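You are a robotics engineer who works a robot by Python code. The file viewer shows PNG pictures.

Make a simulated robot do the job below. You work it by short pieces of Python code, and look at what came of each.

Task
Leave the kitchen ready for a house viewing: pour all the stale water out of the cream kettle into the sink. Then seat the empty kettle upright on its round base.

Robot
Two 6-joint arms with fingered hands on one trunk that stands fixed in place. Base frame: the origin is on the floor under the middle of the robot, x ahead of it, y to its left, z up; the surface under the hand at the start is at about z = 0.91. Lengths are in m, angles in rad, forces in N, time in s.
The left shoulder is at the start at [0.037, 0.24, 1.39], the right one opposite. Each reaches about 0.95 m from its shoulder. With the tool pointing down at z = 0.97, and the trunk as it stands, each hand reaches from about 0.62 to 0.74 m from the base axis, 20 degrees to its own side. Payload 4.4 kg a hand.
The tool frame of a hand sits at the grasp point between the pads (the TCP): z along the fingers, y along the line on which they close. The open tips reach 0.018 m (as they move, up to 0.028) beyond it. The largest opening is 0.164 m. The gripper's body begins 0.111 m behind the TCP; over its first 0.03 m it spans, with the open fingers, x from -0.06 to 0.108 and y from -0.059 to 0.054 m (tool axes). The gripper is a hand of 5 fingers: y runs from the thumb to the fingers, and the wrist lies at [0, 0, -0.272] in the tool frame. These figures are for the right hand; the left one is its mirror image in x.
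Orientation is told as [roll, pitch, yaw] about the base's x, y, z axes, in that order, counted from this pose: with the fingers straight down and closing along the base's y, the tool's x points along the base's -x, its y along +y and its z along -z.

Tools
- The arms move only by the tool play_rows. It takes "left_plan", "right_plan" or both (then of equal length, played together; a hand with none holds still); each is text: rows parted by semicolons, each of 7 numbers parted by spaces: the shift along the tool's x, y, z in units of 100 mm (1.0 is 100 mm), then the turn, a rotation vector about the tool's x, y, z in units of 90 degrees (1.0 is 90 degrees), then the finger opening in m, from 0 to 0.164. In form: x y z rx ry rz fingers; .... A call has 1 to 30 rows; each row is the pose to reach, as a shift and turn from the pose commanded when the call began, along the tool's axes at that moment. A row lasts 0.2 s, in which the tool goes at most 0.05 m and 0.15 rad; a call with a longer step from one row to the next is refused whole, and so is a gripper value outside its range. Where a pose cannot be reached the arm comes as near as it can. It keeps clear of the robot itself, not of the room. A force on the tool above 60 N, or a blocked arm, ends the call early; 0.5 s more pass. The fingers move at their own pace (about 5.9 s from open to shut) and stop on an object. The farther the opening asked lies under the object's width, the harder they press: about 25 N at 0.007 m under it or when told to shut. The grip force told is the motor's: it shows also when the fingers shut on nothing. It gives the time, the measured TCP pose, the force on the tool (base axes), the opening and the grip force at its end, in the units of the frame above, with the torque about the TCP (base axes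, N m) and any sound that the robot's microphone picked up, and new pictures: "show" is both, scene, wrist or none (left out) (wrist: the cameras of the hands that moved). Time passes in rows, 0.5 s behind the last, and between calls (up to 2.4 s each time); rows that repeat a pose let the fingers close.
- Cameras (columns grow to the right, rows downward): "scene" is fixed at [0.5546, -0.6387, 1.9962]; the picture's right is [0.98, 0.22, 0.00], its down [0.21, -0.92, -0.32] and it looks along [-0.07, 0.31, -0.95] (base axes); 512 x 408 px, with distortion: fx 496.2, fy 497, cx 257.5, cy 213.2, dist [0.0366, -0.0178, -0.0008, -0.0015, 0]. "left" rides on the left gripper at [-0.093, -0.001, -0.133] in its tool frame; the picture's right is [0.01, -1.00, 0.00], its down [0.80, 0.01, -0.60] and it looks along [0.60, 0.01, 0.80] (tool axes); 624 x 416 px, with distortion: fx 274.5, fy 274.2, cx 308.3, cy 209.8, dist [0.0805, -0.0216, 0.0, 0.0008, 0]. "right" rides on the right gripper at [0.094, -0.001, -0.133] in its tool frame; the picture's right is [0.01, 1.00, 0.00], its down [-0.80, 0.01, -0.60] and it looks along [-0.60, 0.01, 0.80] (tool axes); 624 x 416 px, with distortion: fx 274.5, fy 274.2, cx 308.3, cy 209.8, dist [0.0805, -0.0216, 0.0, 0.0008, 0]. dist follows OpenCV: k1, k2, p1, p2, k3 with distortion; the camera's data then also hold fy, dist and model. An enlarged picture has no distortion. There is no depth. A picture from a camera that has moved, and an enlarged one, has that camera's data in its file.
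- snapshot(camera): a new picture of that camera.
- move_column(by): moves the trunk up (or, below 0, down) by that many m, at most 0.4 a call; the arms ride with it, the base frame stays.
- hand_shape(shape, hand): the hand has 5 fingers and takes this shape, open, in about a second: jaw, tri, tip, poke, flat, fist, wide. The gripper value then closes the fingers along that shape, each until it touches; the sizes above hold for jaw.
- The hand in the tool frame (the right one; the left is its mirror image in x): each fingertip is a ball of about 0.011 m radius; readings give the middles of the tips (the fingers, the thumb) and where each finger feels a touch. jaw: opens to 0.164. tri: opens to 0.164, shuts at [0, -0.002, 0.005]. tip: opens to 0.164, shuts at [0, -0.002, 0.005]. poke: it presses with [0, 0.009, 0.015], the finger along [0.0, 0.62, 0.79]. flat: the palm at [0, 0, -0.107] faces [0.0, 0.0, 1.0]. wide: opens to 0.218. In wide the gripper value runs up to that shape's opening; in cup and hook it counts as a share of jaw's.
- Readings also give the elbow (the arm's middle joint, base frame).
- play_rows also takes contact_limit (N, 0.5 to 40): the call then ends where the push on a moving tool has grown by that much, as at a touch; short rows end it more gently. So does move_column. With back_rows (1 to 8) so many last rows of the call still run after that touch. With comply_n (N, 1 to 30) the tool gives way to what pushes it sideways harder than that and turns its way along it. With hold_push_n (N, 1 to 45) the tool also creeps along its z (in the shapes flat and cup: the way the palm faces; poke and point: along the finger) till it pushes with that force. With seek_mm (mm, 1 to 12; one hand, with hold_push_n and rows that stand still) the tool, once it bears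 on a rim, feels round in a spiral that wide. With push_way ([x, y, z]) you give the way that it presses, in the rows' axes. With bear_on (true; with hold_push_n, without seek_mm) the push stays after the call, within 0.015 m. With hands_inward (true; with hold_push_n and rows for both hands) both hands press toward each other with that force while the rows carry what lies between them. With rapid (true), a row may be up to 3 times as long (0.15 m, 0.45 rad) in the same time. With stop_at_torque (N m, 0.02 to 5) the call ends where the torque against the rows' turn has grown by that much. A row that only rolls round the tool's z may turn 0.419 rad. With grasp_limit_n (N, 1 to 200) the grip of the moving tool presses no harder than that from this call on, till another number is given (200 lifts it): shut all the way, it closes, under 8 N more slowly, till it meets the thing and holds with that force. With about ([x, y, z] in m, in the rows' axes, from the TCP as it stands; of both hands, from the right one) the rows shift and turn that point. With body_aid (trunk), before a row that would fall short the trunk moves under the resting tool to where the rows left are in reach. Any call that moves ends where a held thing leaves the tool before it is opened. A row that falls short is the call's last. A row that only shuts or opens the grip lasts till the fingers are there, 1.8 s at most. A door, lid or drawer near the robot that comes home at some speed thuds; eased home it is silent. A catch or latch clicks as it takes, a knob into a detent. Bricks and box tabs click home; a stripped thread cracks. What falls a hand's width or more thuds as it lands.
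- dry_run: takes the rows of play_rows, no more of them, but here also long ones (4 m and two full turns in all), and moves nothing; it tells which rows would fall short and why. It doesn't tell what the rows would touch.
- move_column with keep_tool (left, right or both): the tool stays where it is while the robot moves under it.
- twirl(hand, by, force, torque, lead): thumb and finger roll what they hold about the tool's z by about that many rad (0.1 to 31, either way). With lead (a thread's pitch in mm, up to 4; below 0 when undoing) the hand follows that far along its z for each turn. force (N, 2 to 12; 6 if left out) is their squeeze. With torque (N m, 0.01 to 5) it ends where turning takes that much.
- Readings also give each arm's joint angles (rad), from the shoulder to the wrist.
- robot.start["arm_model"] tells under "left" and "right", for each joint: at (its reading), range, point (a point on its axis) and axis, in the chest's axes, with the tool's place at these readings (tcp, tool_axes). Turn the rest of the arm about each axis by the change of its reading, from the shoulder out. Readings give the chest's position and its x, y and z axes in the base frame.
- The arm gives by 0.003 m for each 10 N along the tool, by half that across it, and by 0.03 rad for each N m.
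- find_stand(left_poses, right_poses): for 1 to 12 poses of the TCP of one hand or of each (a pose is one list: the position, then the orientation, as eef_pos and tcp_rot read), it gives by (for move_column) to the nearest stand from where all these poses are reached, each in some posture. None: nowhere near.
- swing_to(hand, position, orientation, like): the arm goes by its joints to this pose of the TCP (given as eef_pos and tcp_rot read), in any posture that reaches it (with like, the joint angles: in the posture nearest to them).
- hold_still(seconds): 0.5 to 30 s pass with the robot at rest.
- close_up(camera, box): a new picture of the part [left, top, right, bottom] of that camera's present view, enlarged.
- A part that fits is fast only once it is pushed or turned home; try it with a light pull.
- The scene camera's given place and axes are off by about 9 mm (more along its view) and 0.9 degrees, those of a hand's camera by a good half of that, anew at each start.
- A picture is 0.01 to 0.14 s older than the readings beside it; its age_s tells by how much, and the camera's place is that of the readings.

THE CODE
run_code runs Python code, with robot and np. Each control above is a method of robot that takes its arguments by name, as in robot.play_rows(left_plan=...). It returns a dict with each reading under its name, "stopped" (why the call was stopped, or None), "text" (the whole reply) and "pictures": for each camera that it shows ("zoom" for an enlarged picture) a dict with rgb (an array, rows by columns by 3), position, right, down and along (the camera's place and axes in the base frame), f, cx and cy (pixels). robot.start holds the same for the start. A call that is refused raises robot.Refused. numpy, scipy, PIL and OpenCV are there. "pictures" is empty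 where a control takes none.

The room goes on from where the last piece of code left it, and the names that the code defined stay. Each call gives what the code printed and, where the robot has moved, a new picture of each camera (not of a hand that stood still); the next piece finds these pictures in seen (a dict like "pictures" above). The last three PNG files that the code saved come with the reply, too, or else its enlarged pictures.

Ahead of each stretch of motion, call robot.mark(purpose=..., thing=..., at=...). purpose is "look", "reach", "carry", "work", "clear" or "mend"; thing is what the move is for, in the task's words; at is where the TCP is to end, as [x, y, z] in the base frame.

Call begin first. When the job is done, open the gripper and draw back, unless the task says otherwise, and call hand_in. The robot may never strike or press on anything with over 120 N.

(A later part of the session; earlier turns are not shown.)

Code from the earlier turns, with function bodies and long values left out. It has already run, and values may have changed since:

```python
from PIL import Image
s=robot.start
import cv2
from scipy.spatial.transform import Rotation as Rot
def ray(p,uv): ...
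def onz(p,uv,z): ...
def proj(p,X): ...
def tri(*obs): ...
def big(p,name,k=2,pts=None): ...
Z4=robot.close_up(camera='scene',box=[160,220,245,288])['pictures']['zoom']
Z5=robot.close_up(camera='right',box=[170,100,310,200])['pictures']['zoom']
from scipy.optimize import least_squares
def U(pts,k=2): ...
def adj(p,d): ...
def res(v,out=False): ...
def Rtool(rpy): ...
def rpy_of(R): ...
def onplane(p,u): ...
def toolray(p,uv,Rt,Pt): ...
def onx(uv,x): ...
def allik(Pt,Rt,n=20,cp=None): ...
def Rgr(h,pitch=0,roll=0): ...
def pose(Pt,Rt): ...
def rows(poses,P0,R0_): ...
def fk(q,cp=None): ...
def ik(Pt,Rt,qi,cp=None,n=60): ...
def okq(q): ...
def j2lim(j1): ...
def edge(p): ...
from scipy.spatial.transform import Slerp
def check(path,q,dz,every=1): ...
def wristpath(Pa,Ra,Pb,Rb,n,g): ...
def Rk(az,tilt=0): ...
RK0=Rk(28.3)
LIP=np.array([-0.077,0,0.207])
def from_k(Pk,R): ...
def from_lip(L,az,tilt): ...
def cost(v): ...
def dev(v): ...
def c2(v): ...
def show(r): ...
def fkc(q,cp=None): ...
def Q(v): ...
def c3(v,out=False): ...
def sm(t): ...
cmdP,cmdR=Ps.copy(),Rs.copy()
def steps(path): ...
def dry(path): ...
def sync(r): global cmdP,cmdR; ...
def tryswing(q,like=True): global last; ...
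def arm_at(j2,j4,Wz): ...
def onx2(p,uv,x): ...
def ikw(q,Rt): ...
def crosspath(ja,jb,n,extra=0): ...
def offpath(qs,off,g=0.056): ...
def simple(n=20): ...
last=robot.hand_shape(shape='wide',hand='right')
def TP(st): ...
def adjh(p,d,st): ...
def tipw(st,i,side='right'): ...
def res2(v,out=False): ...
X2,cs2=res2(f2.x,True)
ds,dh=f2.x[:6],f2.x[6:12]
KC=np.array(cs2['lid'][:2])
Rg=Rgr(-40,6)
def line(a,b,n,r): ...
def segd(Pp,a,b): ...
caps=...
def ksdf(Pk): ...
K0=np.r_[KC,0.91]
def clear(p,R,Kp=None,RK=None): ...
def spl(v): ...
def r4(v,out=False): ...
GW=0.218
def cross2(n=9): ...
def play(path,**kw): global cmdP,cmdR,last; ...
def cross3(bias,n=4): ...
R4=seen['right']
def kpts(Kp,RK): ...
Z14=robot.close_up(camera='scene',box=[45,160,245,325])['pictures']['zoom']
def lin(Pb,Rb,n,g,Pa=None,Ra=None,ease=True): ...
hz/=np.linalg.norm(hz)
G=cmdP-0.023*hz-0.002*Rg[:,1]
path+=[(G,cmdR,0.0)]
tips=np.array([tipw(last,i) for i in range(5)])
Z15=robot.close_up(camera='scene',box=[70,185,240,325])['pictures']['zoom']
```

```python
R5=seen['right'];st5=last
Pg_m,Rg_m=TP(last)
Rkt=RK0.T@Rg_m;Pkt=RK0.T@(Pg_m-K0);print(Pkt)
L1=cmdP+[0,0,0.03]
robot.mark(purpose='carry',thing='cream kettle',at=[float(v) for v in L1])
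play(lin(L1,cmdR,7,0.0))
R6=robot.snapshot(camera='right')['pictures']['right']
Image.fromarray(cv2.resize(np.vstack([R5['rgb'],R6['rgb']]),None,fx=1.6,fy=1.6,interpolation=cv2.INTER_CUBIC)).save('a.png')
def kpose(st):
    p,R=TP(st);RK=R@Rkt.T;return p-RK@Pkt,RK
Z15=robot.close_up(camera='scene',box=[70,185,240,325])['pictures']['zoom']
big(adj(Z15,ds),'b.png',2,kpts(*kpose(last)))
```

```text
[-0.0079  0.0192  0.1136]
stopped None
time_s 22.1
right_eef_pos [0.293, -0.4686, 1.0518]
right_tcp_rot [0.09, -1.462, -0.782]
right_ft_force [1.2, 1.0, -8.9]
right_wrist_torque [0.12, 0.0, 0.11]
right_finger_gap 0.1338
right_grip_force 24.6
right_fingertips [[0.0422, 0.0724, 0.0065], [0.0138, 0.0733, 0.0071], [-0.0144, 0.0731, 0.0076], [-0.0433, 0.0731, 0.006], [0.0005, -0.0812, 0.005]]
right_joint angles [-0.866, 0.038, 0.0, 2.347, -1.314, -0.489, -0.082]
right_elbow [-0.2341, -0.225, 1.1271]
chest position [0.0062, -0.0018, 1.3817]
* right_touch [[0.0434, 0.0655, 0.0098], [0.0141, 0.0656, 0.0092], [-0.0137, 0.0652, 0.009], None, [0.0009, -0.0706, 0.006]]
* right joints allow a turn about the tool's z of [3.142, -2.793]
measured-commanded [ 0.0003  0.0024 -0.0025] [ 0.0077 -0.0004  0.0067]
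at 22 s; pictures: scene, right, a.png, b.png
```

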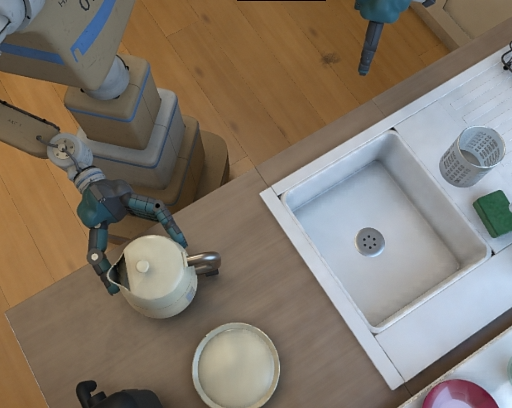

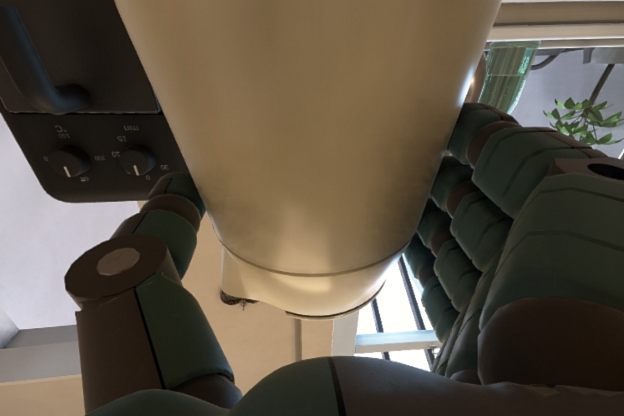

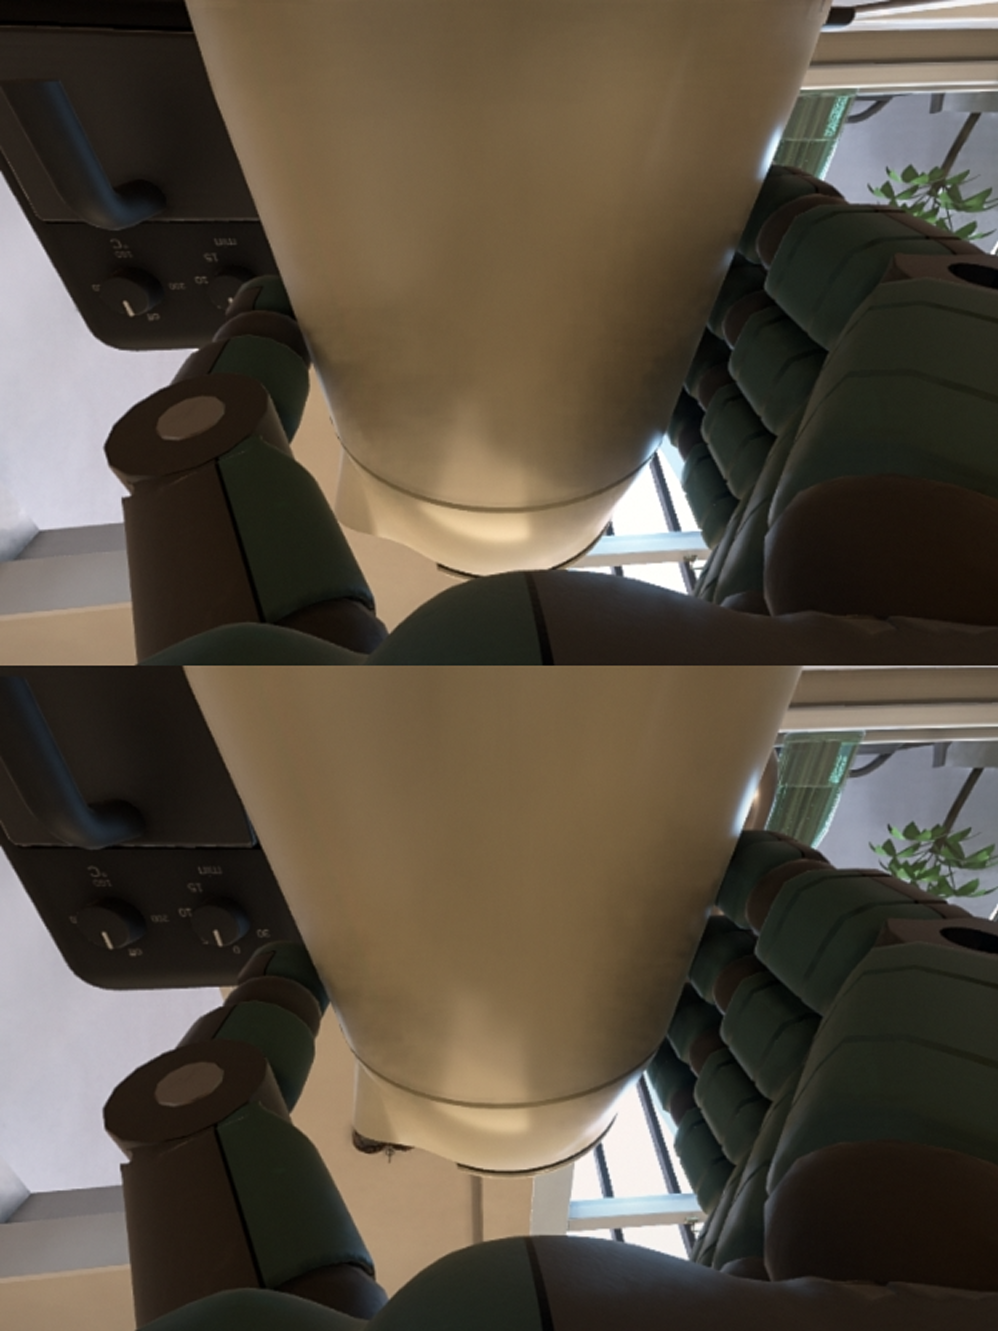

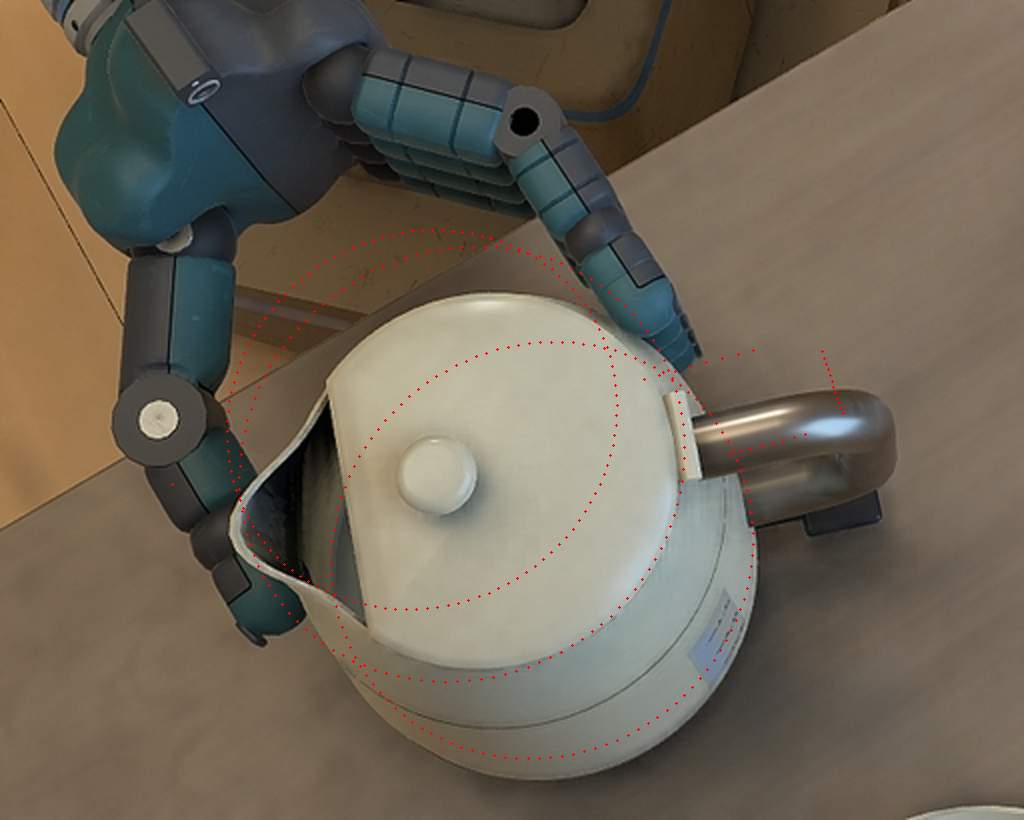

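```python
st6=last
def fitk(obs,Kp,RK):
    # obs: (picture, uv list, kind); kind = (r,z) circle or 3d point in the kettle frame
    def rr(v):
        R=Rot.from_rotvec(v[3:]).as_matrix()@RK;p=Kp+v[:3];r=[]
        for pic,uvs,k in obs:
            for u in np.atleast_2d(uvs):
                o,d=ray(pic,u);o=R.T@(o-p);d=R.T@d
                if len(k)==2:
                    a=np.linspace(0,2*np.pi,721);c=np.c_[k[0]*np.cos(a),k[0]*np.sin(a),k[1]+0*a]
                    e=(c-o)-np.outer((c-o)@d,d);i=np.linalg.norm(e,axis=1).argmin()
                    nn=np.cross(d,[-np.sin(a[i]),np.cos(a[i]),0]);r.append(e[i]@nn/np.linalg.norm(nn))
                else: r+=list(np.cross(np.array(k)-o,d))
        return np.array(r)*1000
    f=least_squares(rr,np.zeros(6),x_scale=[.01]*3+[.1]*3,diff_step=None);R=Rot.from_rotvec(f.x[3:]).as_matrix()@RK
    print('rms mm',np.sqrt(np.mean(f.fun**2)).round(2));return Kp+f.x[:3],R
KP={k:RK0.T@(X2[k]-K0) for k in('knob','lidA','h1','h2')};KP['lidB']=KP['lidA']*[1,-1,1];print(KP)
Zs=adj(Z15,ds);Rh=adjh(R6,dh,st6)
obs=[(Zs,U([(350,350),(420,304),(490,293),(560,304),(630,345),(678,490),(640,590),(560,652),(480,668),(420,656)]),(.0586,.21)),(Zs,U([(400,709),(500,728),(600,708),(680,645),(718,570),(727,500)]),(.0712,.1503)),(Zs,U((434,472)),KP['knob']),(Zs,U((368,628)),KP['lidA']),(Zs,U((328,381)),KP['lidB']),(Rh,[(230,253),(270,269),(316,275),(360,269),(395,255)],(.0712,.1503))]
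K6,RK6=fitk(obs,K0+[0,0,0.01],Rot.from_rotvec(0.12*Rg[:,1]).as_matrix()@RK0)
tilt=np.arccos(RK6[2,2]);print(K6,np.degrees(tilt),RK6[:,2],'lowest',K6[2]-0.074*np.sin(tilt))
p,R=TP(st6);print('axis in tool frame',[R.T@(K6+RK6[:,2]*h-p) for h in(0,0.08,0.125,0.2)])
```

```text
{'knob': array([-0.0135, -0.    ,  0.2343]), 'lidA': array([-0.0411, -0.0388,  0.2128]), 'h1': array([0.0607, 0.0145, 0.2084]), 'h2': array([ 0.0608, -0.0127,  0.21  ]), 'lidB': array([-0.0411,  0.0388,  0.2128])}
rms mm 0.66
[ 0.308  -0.4911  0.9225] 5.915674123996619 [ 0.1028 -0.0069  0.9947] lowest 0.9148427868586516
axis in tool frame [array([ 0.1257, -0.009 ,  0.0397]), array([ 0.0459, -0.0034,  0.0378]), array([ 0.001 , -0.0002,  0.0367]), array([-0.0738,  0.005 ,  0.0348])]
at 22 s; pictures: none, as the robot has not moved
```

```python
r=robot.hold_still(seconds=0.5);show(r);last=r
R7=robot.snapshot(camera='right')['pictures']['right']
for p in(R5,R6,R7):
    g=p['rgb'][240:345,305:325].astype(float).mean((1,2));d=g[1:-1]-(g[:-2]+g[2:])/2;print(np.argsort(d)[:3]+241)
big(R7,'a.png')
```

```text
stopped None
time_s 22.6
right_eef_pos [0.2932, -0.4685, 1.0522]
right_tcp_rot [0.082, -1.465, -0.774]
right_ft_force [0.2, 1.4, -8.8]
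right_wrist_torque [0.13, 0.0, 0.15]
right_finger_gap 0.1336
right_grip_force 25.0
right_fingertips [[0.0422, 0.0724, 0.0065], [0.0138, 0.0733, 0.0071], [-0.0144, 0.0731, 0.0076], [-0.0433, 0.0731, 0.006], [0.0005, -0.0812, 0.005]]
right_joint angles [-0.866, 0.038, 0.0, 2.347, -1.314, -0.489, -0.082]
right_elbow [-0.2347, -0.2244, 1.1282]
chest position [0.006, -0.0017, 1.3818]
* left_mean force [-0.24, 0.1, -0.1]
* right_mean force [0.4, 0.41, -9.55]
* right_touch [[0.0431, 0.0647, 0.0092], [0.0142, 0.0636, 0.009], [-0.0138, 0.0641, 0.0084], None, [0.0011, -0.0703, 0.0062]]
[317 319 318]
[316 274 276]
[315 316 275]
at 23 s; pictures: scene, a.png
```

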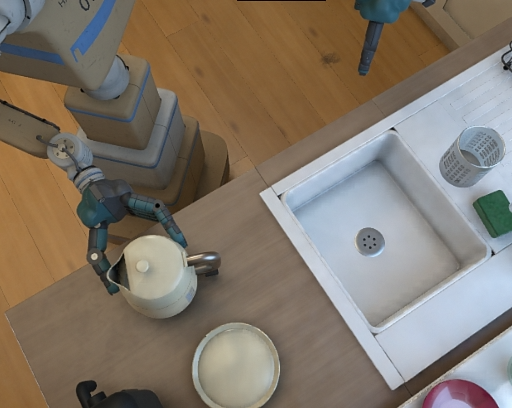

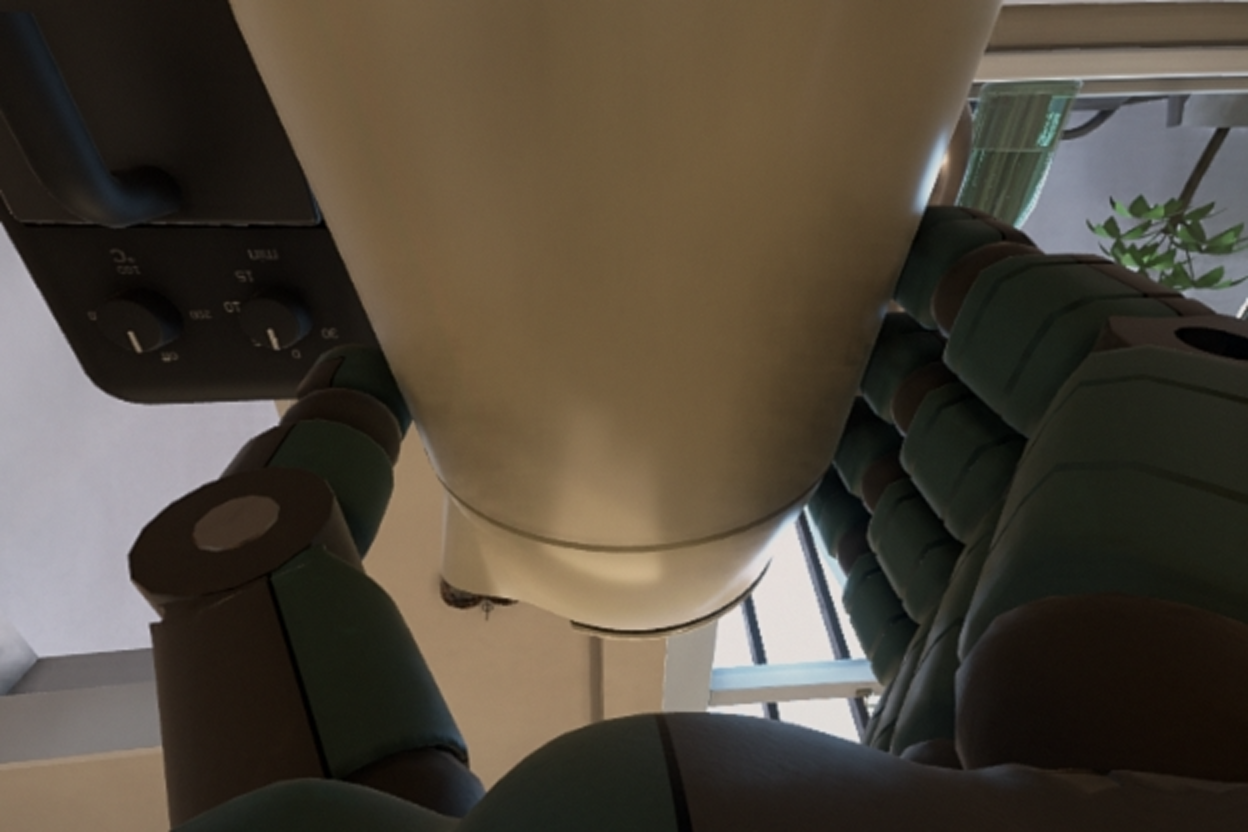

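```python
zk=RK6[:,2];dirh=np.r_[zk[:2],0]/np.linalg.norm(zk[:2]);piv=np.r_[K6[:2],0.912]+0.072*dirh
axis=np.cross(zk,[0,0,1]);axis/=np.linalg.norm(axis)
path=[]
for t in np.linspace(0,1,7)[1:]:
    Rr=Rot.from_rotvec(axis*tilt*sm(t)).as_matrix();path.append((piv+Rr@(cmdP-piv)-[0,0,0.0025*sm(t)],Rr@cmdR,0.0))
if dry(path):
    robot.mark(purpose='mend',thing='cream kettle',at=[float(v) for v in path[-1][0]])
    play(path)
    if last['right_ft_force'][2]>-5:
        play([(cmdP,cmdR,0.152)])
Z16=robot.close_up(camera='scene',box=[70,185,240,325])['pictures']['zoom'];big(Z16,'a.png')
```

```text
steps [0.0045 0.0249] every row is in reach
right fingertips at the last pose, as now bent (base frame): [[0.332, -0.414, 1.002], [0.331, -0.415, 1.031], [0.33, -0.417, 1.059], [0.329, -0.419, 1.088], [0.231, -0.533, 1.035]]
stopped None
time_s 24.1
right_eef_pos [0.277, -0.4671, 1.044]
right_tcp_rot [1.244, -1.504, -1.934]
right_ft_force [-0.2, 2.4, -1.7]
right_wrist_torque [-0.01, -0.05, 0.32]
right_finger_gap 0.1331
right_grip_force 25.4
right_fingertips [[0.0422, 0.0724, 0.0065], [0.0138, 0.0733, 0.0071], [-0.0144, 0.0731, 0.0076], [-0.0433, 0.0731, 0.006], [-0.0004, -0.0809, 0.0042]]
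right_joint angles [-0.895, 0.012, 0.0, 2.251, -1.758, -0.468, 0.41]
right_elbow [-0.241, -0.2169, 1.1363]
chest position [0.0062, -0.0008, 1.3821]
* right_touch [[0.0433, 0.0645, 0.0091], [0.0141, 0.0644, 0.0087], [-0.013, 0.0639, 0.0096], None, [0.0015, -0.0689, 0.0062]]
* right joints allow a turn about the tool's z of [2.618, -3.316]
measured-commanded [-0.0015  0.003   0.0021] [-0.0003  0.0017  0.0057]
stopped None
time_s 25.8
right_eef_pos [0.2787, -0.4676, 1.0432]
right_tcp_rot [1.23, -1.504, -1.919]
right_ft_force [0.3, -0.6, -0.8]
right_wrist_torque [0.03, -0.04, 0.04]
right_finger_gap 0.1545
right_grip_force 0.0
right_fingertips [[0.0428, 0.087, 0.007], [0.0146, 0.0868, 0.0063], [-0.0142, 0.0876, 0.0064], [-0.0425, 0.0869, 0.0066], [0.0001, -0.0902, 0.0041]]
right_joint angles [-0.895, 0.014, 0.0, 2.251, -1.751, -0.468, 0.405]
right_elbow [-0.2421, -0.2128, 1.1347]
chest position [0.0061, -0.0011, 1.382]
* left_mean force [-0.09, 0.02, 0.01]
* right_mean force [-0.28, 0.55, -1.17]
* right joints allow a turn about the tool's z of [2.618, -3.316]
measured-commanded [0.0002 0.0025 0.0013] [0.     0.0026 0.0068]
at 26 s; pictures: scene, right, a.png
```

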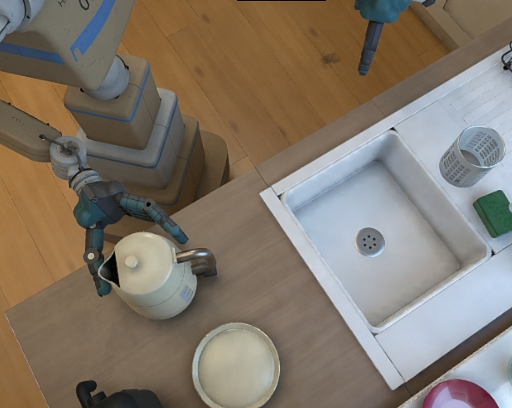

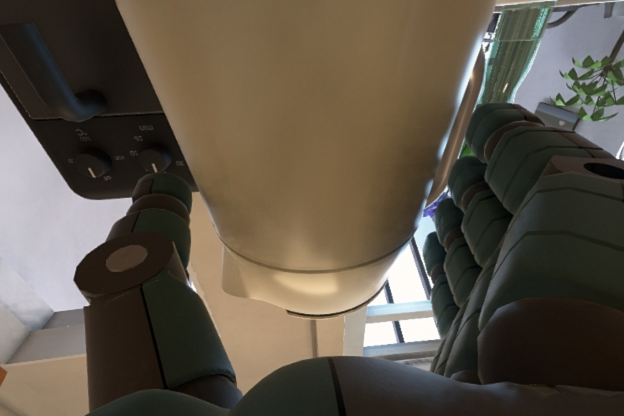

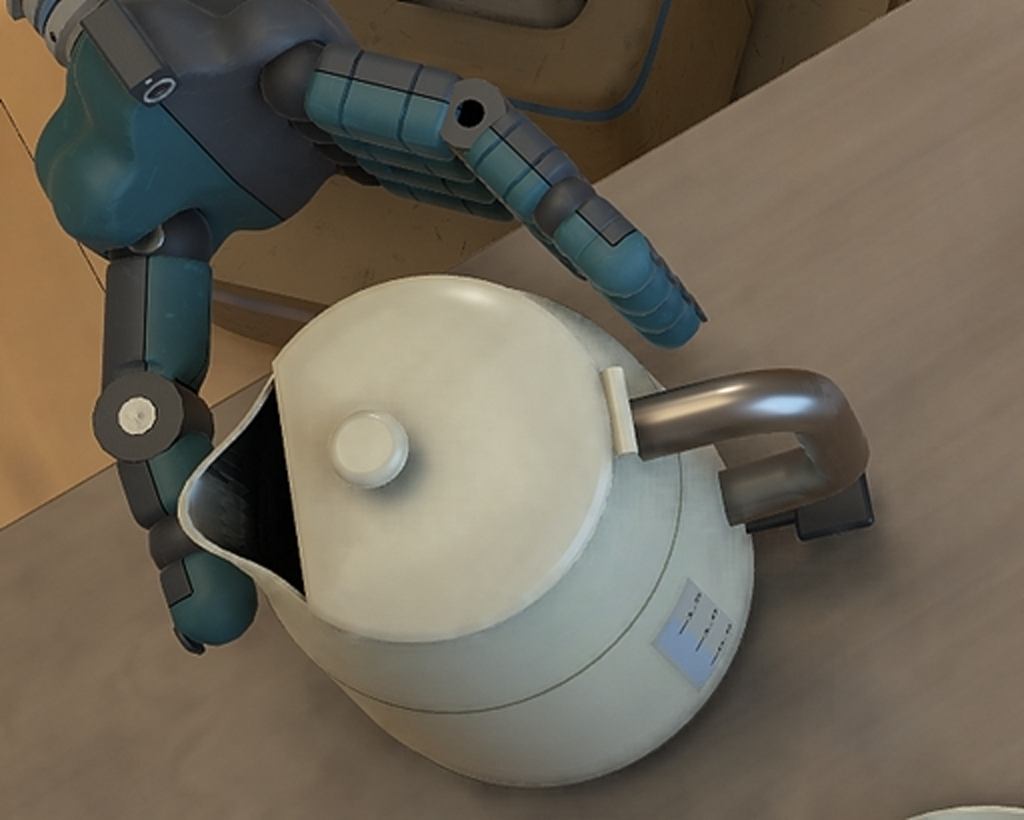

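```python
st8=last;R8=seen['right'];Zs=adj(Z16,ds)
obs=[(Zs,U([(300,333),(370,287),(440,275),(520,292),(580,345),(611,470),(575,560),(500,622),(420,641),(350,628)]),(.0586,.21)),(Zs,U([(345,687),(440,713),(540,693),(620,632),(668,548),(681,470)]),(.0712,.1503)),(Zs,U((365,445)),KP['knob']),(Zs,U((307,597)),KP['lidA']),(Zs,U((273,364)),KP['lidB']),(adjh(R8,dh,st8),[(230,249),(270,265),(316,271),(360,265),(395,251)],(.0712,.1503))]
K8,RK8=fitk(obs,K0,RK0);print(K8,RK8[:,2],np.degrees(np.arctan2(RK8[1,0],RK8[0,0])))
K8b,RK8b=fitk(obs[:-1],K0,RK0);print(K8b,RK8b[:,2],np.degrees(np.arctan2(RK8b[1,0],RK8b[0,0])))
lidc=least_squares(lambda c:[np.linalg.norm(onz(Zs,u,1.12)[:2]-c)-.0586 for u in obs[0][1]]+[np.linalg.norm(onz(Zs,u,1.0603)[:2]-c)-.0712 for u in obs[1][1]],KC).x;print(lidc)
# handle arms: tangent rays -> circle in the plane x=r of the kettle frame
def armfit(edges,r0):
    L=[]
    for pic,pts in edges:
        o,d1=ray(pic,U(pts[0]));_,d2=ray(pic,U(pts[1]));n=RK0.T@np.cross(d1,d2);n/=np.linalg.norm(n);L.append((RK0.T@(o-K0),n))
    z0=0.187 if edges[0][1][0][1]<400 else 0.065
    f=least_squares(lambda v:[abs((np.array([r0,v[0],v[1]])-o)@n)-v[2] for o,n in L],[0,z0,0.01]);return f.x,f.fun
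A4=adj(Z4,ds);A5=adjh(Z5,dh,s)
print(armfit([(A4,[(270,324),(400,286)]),(A4,[(310,452),(430,415)]),(A5,[(510,365),(580,475)]),(A5,[(400,500),(460,585)])],0.085))
print(armfit([(A4,[(400,489),(500,455)]),(A4,[(430,602),(540,565)]),(A5,[(712,105),(770,200)]),(A5,[(630,205),(675,278)])],0.085))
Pn,Rn=TP(st8)
def onx3(p,uv,x):
    o,d=toolray(p,U(uv),Rn,Pn);return o+d*(x-o[0])/d[0]
for n,uv,x in(('th knuckle',(137,415),-0.016),('th tip',(208,597),0),('f knuckle',(470,113),-0.056),('f tip',(617,262),-0.043),('f1 tip',(668,315),0.043)): print(n,onx3(Zs,uv,x))
print(onx3(adjh(R8,dh,st8),(250,516),0.016))
```

```text
rms mm 0.71
[ 0.3021 -0.4899  0.911 ] [0.0194 0.007  0.9998] 25.84651832474349
rms mm 0.51
[ 0.304  -0.4908  0.9038] [0.0014 0.0169 0.9999] 25.85778783210609
[ 0.3058 -0.4885]
(array([0.0009, 0.1861, 0.0102]), array([ 0.0002,  0.0002, -0.0002, -0.0002]))
(array([0.0013, 0.0649, 0.0102]), array([ 0.0001,  0.0001, -0.0001, -0.0001]))
th knuckle [-0.016  -0.0699 -0.0563]
th tip [-0.     -0.087   0.0046]
f knuckle [-0.056   0.0787 -0.0588]
f tip [-0.043   0.088   0.0081]
f1 tip [0.043  0.0898 0.0081]
[ 0.016  -0.071  -0.0612]
at 26 s; pictures: none, as the robot has not moved
```

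```python
K0=np.array([0.3056,-0.4887,0.91]);RK0=Rk(25.9)
prof=np.array([[.076,0],[.075,.06],[.073,.09],[.072,.12],[.071,.15],[.06,.212],[0,.222]])
caps[0]=([.06,0,.186],[.103,0,.186],.0102);caps[3]=([.112,0,.066],[.07,0,.065],.0102)
HS=line([0,-.036,-.109],[0,-.072,-.058],4,.015)+line([0,-.072,-.058],[0,-.090,.004],9,.0135);lab=['th']*13
for k,x in enumerate((.043,.014,-.014,-.043)): HS+=line([x,.038,-.111],[x,.078,-.059],4,.013)+line([x,.078,-.059],[x,.087,.0066],12,.011);lab+=[f'f{k}']*16
HS+=[np.r_[x,y,-.137,.031] for x in(-.036,0,.036) for y in(-.03,0,.03)]+[np.r_[-.066,0,-.13,.015],np.r_[.092,0,-.138,.024],np.r_[0,0,-.2,.04],np.r_[0,0,-.272,.055]];lab+=['palm']*13
HS=np.array(HS);lab=np.array(lab)
def cl(p,R,*a):
    c=clear(p,R,*a);return {k:round(float(c[lab==k].min())*1000,1) for k in('th','f0','f1','f2','f3','palm')}
def orbit(h,pt,roll,zc,yc,z):
    R=Rgr(h,pt,roll);a=np.radians(h);return np.r_[K0[:2],z]-zc*np.array([np.cos(a),np.sin(a),0])-yc*np.array([-np.sin(a),np.cos(a),0]),R
def params(p,R):
    h=np.arctan2(R[1,2],R[0,2]);d=K0-p
    return np.array([np.degrees(h),-np.degrees(np.arcsin(R[2,2])),np.degrees(np.arctan2(R[2,1],-R[2,0])),d[0]*np.cos(h)+d[1]*np.sin(h),-d[0]*np.sin(h)+d[1]*np.cos(h),p[2]])
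a0=params(*TP(last));print(a0,cl(*TP(last)),params(cmdP,cmdR))
a1=np.array([-61.5,20,0,0.007,0.0015,1.028])
pth=[]
for t in np.linspace(0,1,13)[1:]:
    u=np.array([sm(t),sm(min(1,t*1.15)),sm(min(1,t*1.5)),sm(t),sm(min(1,t*1.5)),sm(min(1,t*1.6))])
    p,R=orbit(*(a0+(a1-a0)*u));pth.append((p,R,0.152));print(p,cl(p,R))
sync(last);dry(pth)
qn=np.array(last['right_joint angles']);pf,Rf,_,_=fk(qn);dP=cmdP-pf;dR=cmdR@Rf.T;print(dP)
print(ik(pth[-1][0]-dP,dR.T@pth[-1][1],qn))
```

```text
[-39.4365   1.2783   3.6076   0.0342   0.0008   1.0432] {'th': 10.3, 'f0': 9.4, 'f1': 8.4, 'f2': 7.5, 'f3': 10.7, 'palm': 68.2} [-39.8222   1.1628   3.7009   0.0327   0.0031   1.0419]
[ 0.2793 -0.4678  1.0425] {'th': 10.2, 'f0': 9.1, 'f1': 8.2, 'f2': 7.3, 'f3': 10.3, 'palm': 68.0}
[ 0.2808 -0.4682  1.0405] {'th': 9.8, 'f0': 8.5, 'f1': 7.6, 'f2': 6.7, 'f3': 9.4, 'palm': 66.5}
[ 0.283  -0.4691  1.0378] {'th': 9.3, 'f0': 7.6, 'f1': 6.7, 'f2': 5.9, 'f3': 8.2, 'palm': 64.0}
[ 0.2857 -0.4703  1.0348] {'th': 8.6, 'f0': 6.5, 'f1': 5.8, 'f2': 5.0, 'f3': 6.9, 'palm': 59.9}
[ 0.2885 -0.4718  1.0319] {'th': 7.8, 'f0': 5.3, 'f1': 4.8, 'f2': 4.2, 'f3': 5.8, 'palm': 54.8}
[ 0.2914 -0.4737  1.0296] {'th': 6.9, 'f0': 4.3, 'f1': 3.9, 'f2': 3.6, 'f3': 4.9, 'palm': 49.2}
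[ 0.2941 -0.4758  1.0282] {'th': 6.0, 'f0': 3.4, 'f1': 3.2, 'f2': 3.0, 'f3': 4.2, 'palm': 43.7}
[ 0.2965 -0.4779  1.028 ] {'th': 5.1, 'f0': 2.9, 'f1': 2.7, 'f2': 2.6, 'f3': 3.8, 'palm': 38.6}
[ 0.2984 -0.48    1.028 ] {'th': 4.3, 'f0': 2.6, 'f1': 2.4, 'f2': 2.1, 'f3': 3.4, 'palm': 34.3}
[ 0.2998 -0.4817  1.028 ] {'th': 3.6, 'f0': 2.3, 'f1': 2.2, 'f2': 1.8, 'f3': 3.2, 'palm': 31.2}
[ 0.3006 -0.4828  1.028 ] {'th': 3.2, 'f0': 1.6, 'f1': 2.0, 'f2': 1.6, 'f3': 3.0, 'palm': 29.7}
[ 0.3009 -0.4833  1.028 ] {'th': 3.0, 'f0': 0.6, 'f1': 1.9, 'f2': 1.5, 'f3': 3.0, 'palm': 29.1}
steps [0.0044 0.0661] right hand would fall short: row 6, 7, 8, 9, 10, 11, 12 (row 6: the arm would meet the robot's body; short by 0.004 m and 0.07 rad; no clear posture reaches the last pose from here; it does with the tool turned by [0.14, 0.14, -0.175] rad about the base axes; with body_aid the robot looks for a place from which the rows are in reach)
right fingertips at the last pose, as now bent (base frame): [[0.374, -0.435, 0.983], [0.378, -0.444, 1.01], [0.383, -0.453, 1.036], [0.387, -0.461, 1.063], [0.223, -0.529, 1.023]]
[ 0.0046 -0.0001 -0.0023]
(array([-0.5753, -0.1603,  0.    ,  2.378 , -1.0346, -0.9939, -0.5865]), np.float64(4.2666524348293835e-06))
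at 26 s; pictures: scene
```

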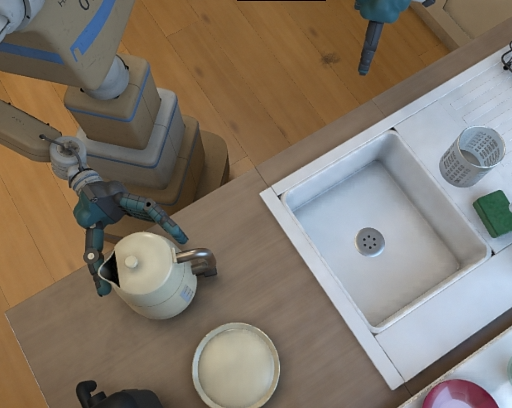

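```python
a1=np.array([-46,20,0,0.008,0.0015,1.028])
pth=[]
for t in np.linspace(0,1,9)[1:]:
    u=np.array([sm(t),sm(t),sm(t),sm(t),sm(min(1,t*1.5)),sm(min(1,t*1.3))])
    p,R=orbit(*(a0+(a1-a0)*u));pth.append((p,R,0.152))
print(cl(p,R))
if dry(pth):
    robot.mark(purpose='mend',thing='cream kettle',at=[float(v) for v in p])
    play(pth);print(params(*TP(last)))
    if last['stopped'] is None and np.linalg.norm(last['right_ft_force'])<6:
        play([(cmdP,cmdR,0.0)]);print(params(*TP(last)))
tips=np.array([tipw(last,i) for i in range(5)])
Z17=robot.close_up(camera='scene',box=[70,185,240,325])['pictures']['zoom']
big(adj(Z17,ds),'b.png',2,np.vstack([kpts(K0,RK0),tips]))
```

```text
{'th': 3.3, 'f0': 2.1, 'f1': 2.0, 'f2': 1.7, 'f3': 3.1, 'palm': 30.1}
steps [0.006 0.064] every row is in reach
right fingertips at the last pose, as now bent (base frame): [[0.356, -0.418, 0.983], [0.363, -0.425, 1.01], [0.369, -0.432, 1.036], [0.376, -0.44, 1.063], [0.236, -0.549, 1.024]]
stopped None
time_s 27.7
right_eef_pos [0.2975, -0.4846, 1.0263]
right_tcp_rot [0.007, -1.226, -0.814]
right_ft_force [0.7, -0.1, 0.1]
right_wrist_torque [0.02, -0.01, -0.01]
right_finger_gap 0.1539
right_grip_force 0.1
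right_fingertips [[0.0428, 0.087, 0.007], [0.0146, 0.0868, 0.0063], [-0.0142, 0.0876, 0.0064], [-0.0425, 0.0869, 0.0066], [0.0001, -0.0902, 0.0041]]
right_joint angles [-0.754, 0.117, 0.0, 2.429, -0.792, -0.834, -0.527]
right_elbow [-0.2096, -0.2593, 1.1065]
chest position [0.0058, -0.0013, 1.3816]
* right joints allow a turn about the tool's z of [3.491, -2.443]
measured-commanded [-0.0015 -0.0006 -0.0017] [-0.0014 -0.0047 -0.0046]
[-46.2126  19.7549   0.144    0.0086   0.003    1.0263]
stopped None
time_s 29.8
right_eef_pos [0.2965, -0.4844, 1.025]
right_tcp_rot [0.019, -1.226, -0.823]
right_ft_force [-2.1, -1.1, 0.2]
right_wrist_torque [0.12, -0.06, 0.01]
right_finger_gap 0.1456
right_grip_force 24.9
right_fingertips [[0.043, 0.0831, 0.0066], [0.014, 0.0832, 0.0074], [-0.0136, 0.0832, 0.0062], [-0.0431, 0.0834, 0.0079], [0.0002, -0.0836, 0.0049]]
right_joint angles [-0.754, 0.117, 0.0, 2.428, -0.792, -0.833, -0.522]
right_elbow [-0.2096, -0.2593, 1.1065]
chest position [0.0055, -0.0015, 1.3816]
* left_mean force [-0.06, -0.02, 0.08]
* right_mean force [-0.3, -0.2, 0.38]
* right_touch [[0.0413, 0.075, 0.0097], [0.0142, 0.0737, 0.0029], [-0.0149, 0.0735, -0.0077], [-0.0406, 0.0695, -0.0174], [0.0003, -0.0671, -0.0174]]
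* right joints allow a turn about the tool's z of [3.491, -2.443]
measured-commanded [-0.0025 -0.0004 -0.003 ] [ 0.0013 -0.0076 -0.0023]
[-45.9977  19.7517   0.3909   0.0094   0.0036   1.025 ]
at 30 s; pictures: scene, right, b.png
```

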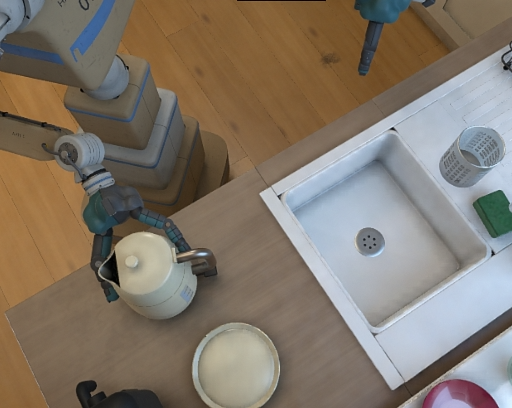

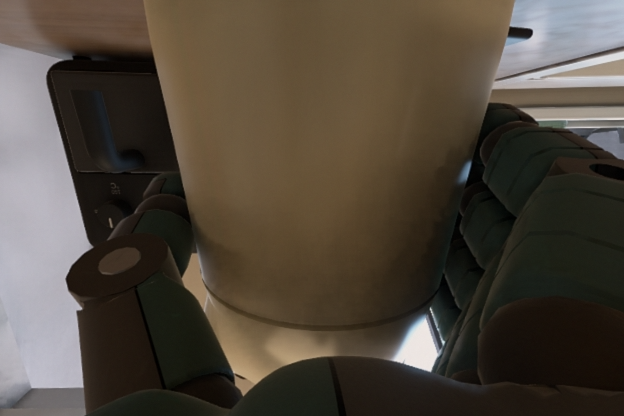

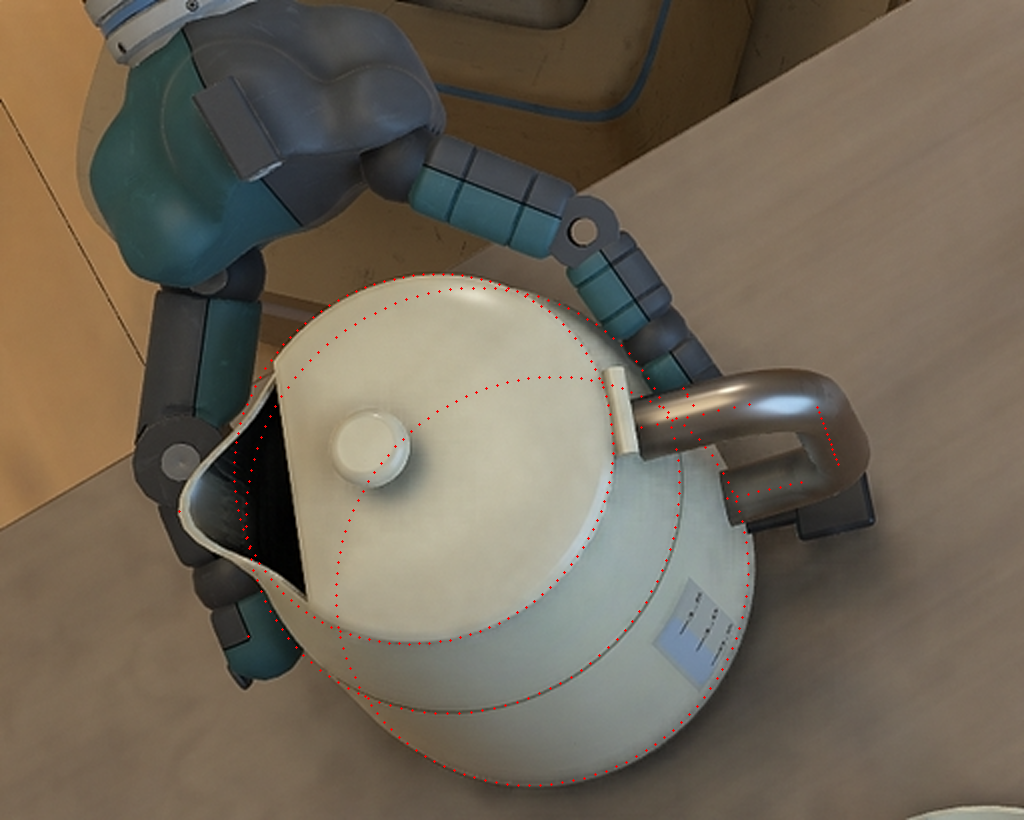

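```python
st9=last;R9=seen['right'];p,R=TP(last);Rkt=RK0.T@R;Pkt=RK0.T@(p-K0)
pth=[];n=12
for i in range(1,n+1):
    up=0.007*sm(min(1,i/4));u=sm(np.clip((i-3)/9,0,1));Rr=Rot.from_euler('z',18*u,degrees=True).as_matrix()
    pth.append((K0+Rr@(cmdP-K0)+[0.02*u,0,up],Rr@cmdR,0.0))
pth+=[pth[-1]]
if dry(pth):
    robot.mark(purpose='mend',thing='cream kettle',at=[float(v) for v in pth[-1][0]])
    play(pth)
Z18=robot.close_up(camera='scene',box=[80,185,250,325])['pictures']['zoom']
big(adj(Z18,ds),'b.png',2,kpts(*kpose(last)))
```

```text
steps [0.0032 0.0521] every row is in reach
right fingertips at the last pose, as now bent (base frame): [[0.35, -0.41, 0.989], [0.359, -0.414, 1.017], [0.367, -0.419, 1.043], [0.376, -0.424, 1.07], [0.282, -0.563, 1.03]]
stopped None
time_s 32.9
right_eef_pos [0.3172, -0.487, 1.031]
right_tcp_rot [0.003, -1.222, -0.497]
right_ft_force [-0.2, -0.3, -11.6]
right_wrist_torque [-0.03, 0.04, 0.03]
right_finger_gap 0.145
right_grip_force 24.7
right_fingertips [[0.0431, 0.0814, 0.0078], [0.0141, 0.0815, 0.0077], [-0.0138, 0.0821, 0.0076], [-0.0431, 0.0825, 0.0072], [-0.0003, -0.083, 0.0057]]
right_joint angles [-0.859, 0.616, 0.0, 2.412, -0.675, -0.724, -0.229]
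right_elbow [-0.2286, -0.4181, 1.1923]
chest position [0.0083, -0.0035, 1.3807]
* right_touch [[0.0413, 0.0724, 0.0101], [0.0134, 0.0746, 0.0055], [-0.0142, 0.0735, -0.0029], [-0.0407, 0.0694, -0.0114], [0.001, -0.068, -0.0151]]
* right joints allow a turn about the tool's z of [3.142, -2.793]
measured-commanded [-0.0006 -0.0007 -0.004 ] [ 0.0008 -0.0007 -0.0055]
at 33 s; pictures: scene, right, b.png
```

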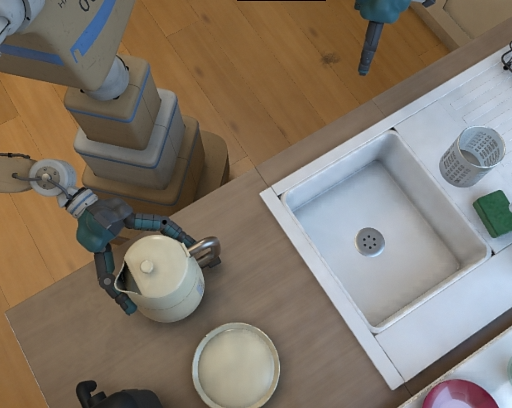

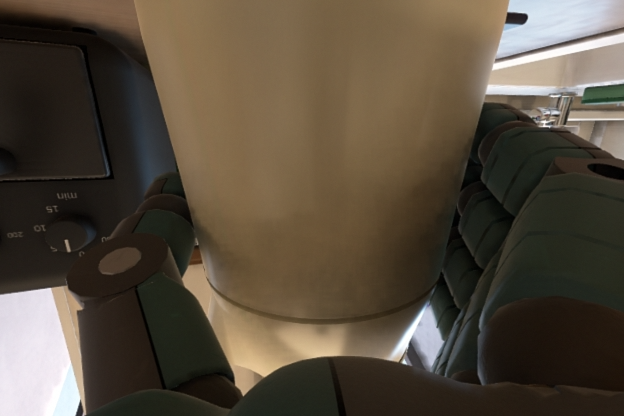

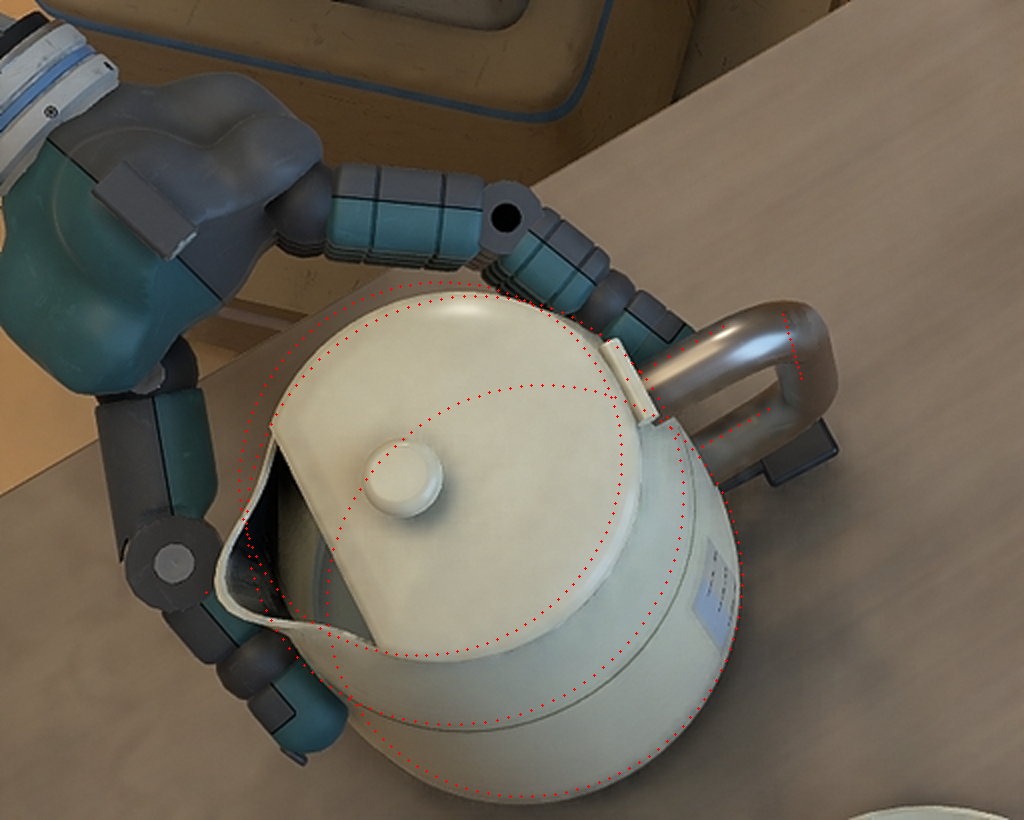

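```python
Zs=adj(Z18,ds)
obs=[(Zs,U([(300,368),(370,311),(460,292),(540,306),(600,350),(641,480),(615,570),(550,635),(460,661),(400,655)]),(.0586,.21)),(Zs,U([(380,713),(470,731),(570,707),(645,640),(687,555),(695,490)]),(.0712,.1503)),(Zs,U((400,474)),KP['knob']),(Zs,U((378,648)),KP['lidA']),(Zs,U((271,428)),KP['lidB'])]
Kt,RKt=fitk(obs,*kpose(last));print(Kt,RKt[:,2],np.degrees(np.arctan2(RKt[1,0],RKt[0,0])),kpose(last)[0])
zk=RKt[:,2];tilt=min(np.arccos(zk[2]),0.04);dirh=np.r_[zk[:2],0]/np.linalg.norm(zk[:2]);piv=np.r_[Kt[:2],0.912]+0.072*dirh
axis=np.cross(zk,[0,0,1]);axis/=np.linalg.norm(axis)
path=[]
for t in np.linspace(0,1,5)[1:]:
    Rr=Rot.from_rotvec(axis*tilt*sm(t)).as_matrix();path.append((piv+Rr@(cmdP-piv)-[0,0,0.002*sm(t)],Rr@cmdR,0.0))
path.append((*path[-1][:2],0.153))
robot.mark(purpose='mend',thing='cream kettle',at=[float(v) for v in path[-1][0]])
play(path)
Z19=robot.close_up(camera='scene',box=[80,185,250,325])['pictures']['zoom'];big(Z19,'a.png')
```

```text
rms mm 0.61
[ 0.3225 -0.4907  0.9149] [0.0562 0.0091 0.9984] 42.52645146892928 [ 0.3265 -0.4886  0.9159]
stopped None
time_s 34.5
right_eef_pos [0.3129, -0.4868, 1.0267]
right_tcp_rot [0.078, -1.258, -0.566]
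right_ft_force [-1.2, -0.4, 0.2]
right_wrist_torque [-0.01, -0.05, -0.01]
right_finger_gap 0.153
right_grip_force 0.0
right_fingertips [[0.0429, 0.086, 0.006], [0.0134, 0.0858, 0.007], [-0.0142, 0.0855, 0.0065], [-0.0431, 0.0861, 0.0072], [-0.0001, -0.0886, 0.0043]]
right_joint angles [-0.869, 0.567, 0.0, 2.372, -0.775, -0.648, -0.154]
right_elbow [-0.2387, -0.4021, 1.1879]
chest position [0.0049, -0.0017, 1.3817]
* right_touch [None, None, None, None, [-0.0003, -0.0696, -0.0171]]
* right joints allow a turn about the tool's z of [3.142, -2.793]
measured-commanded [-0.0001  0.0002 -0.0032] [-0.0027 -0.0046 -0.0036]
at 35 s; pictures: scene, right, a.png
```

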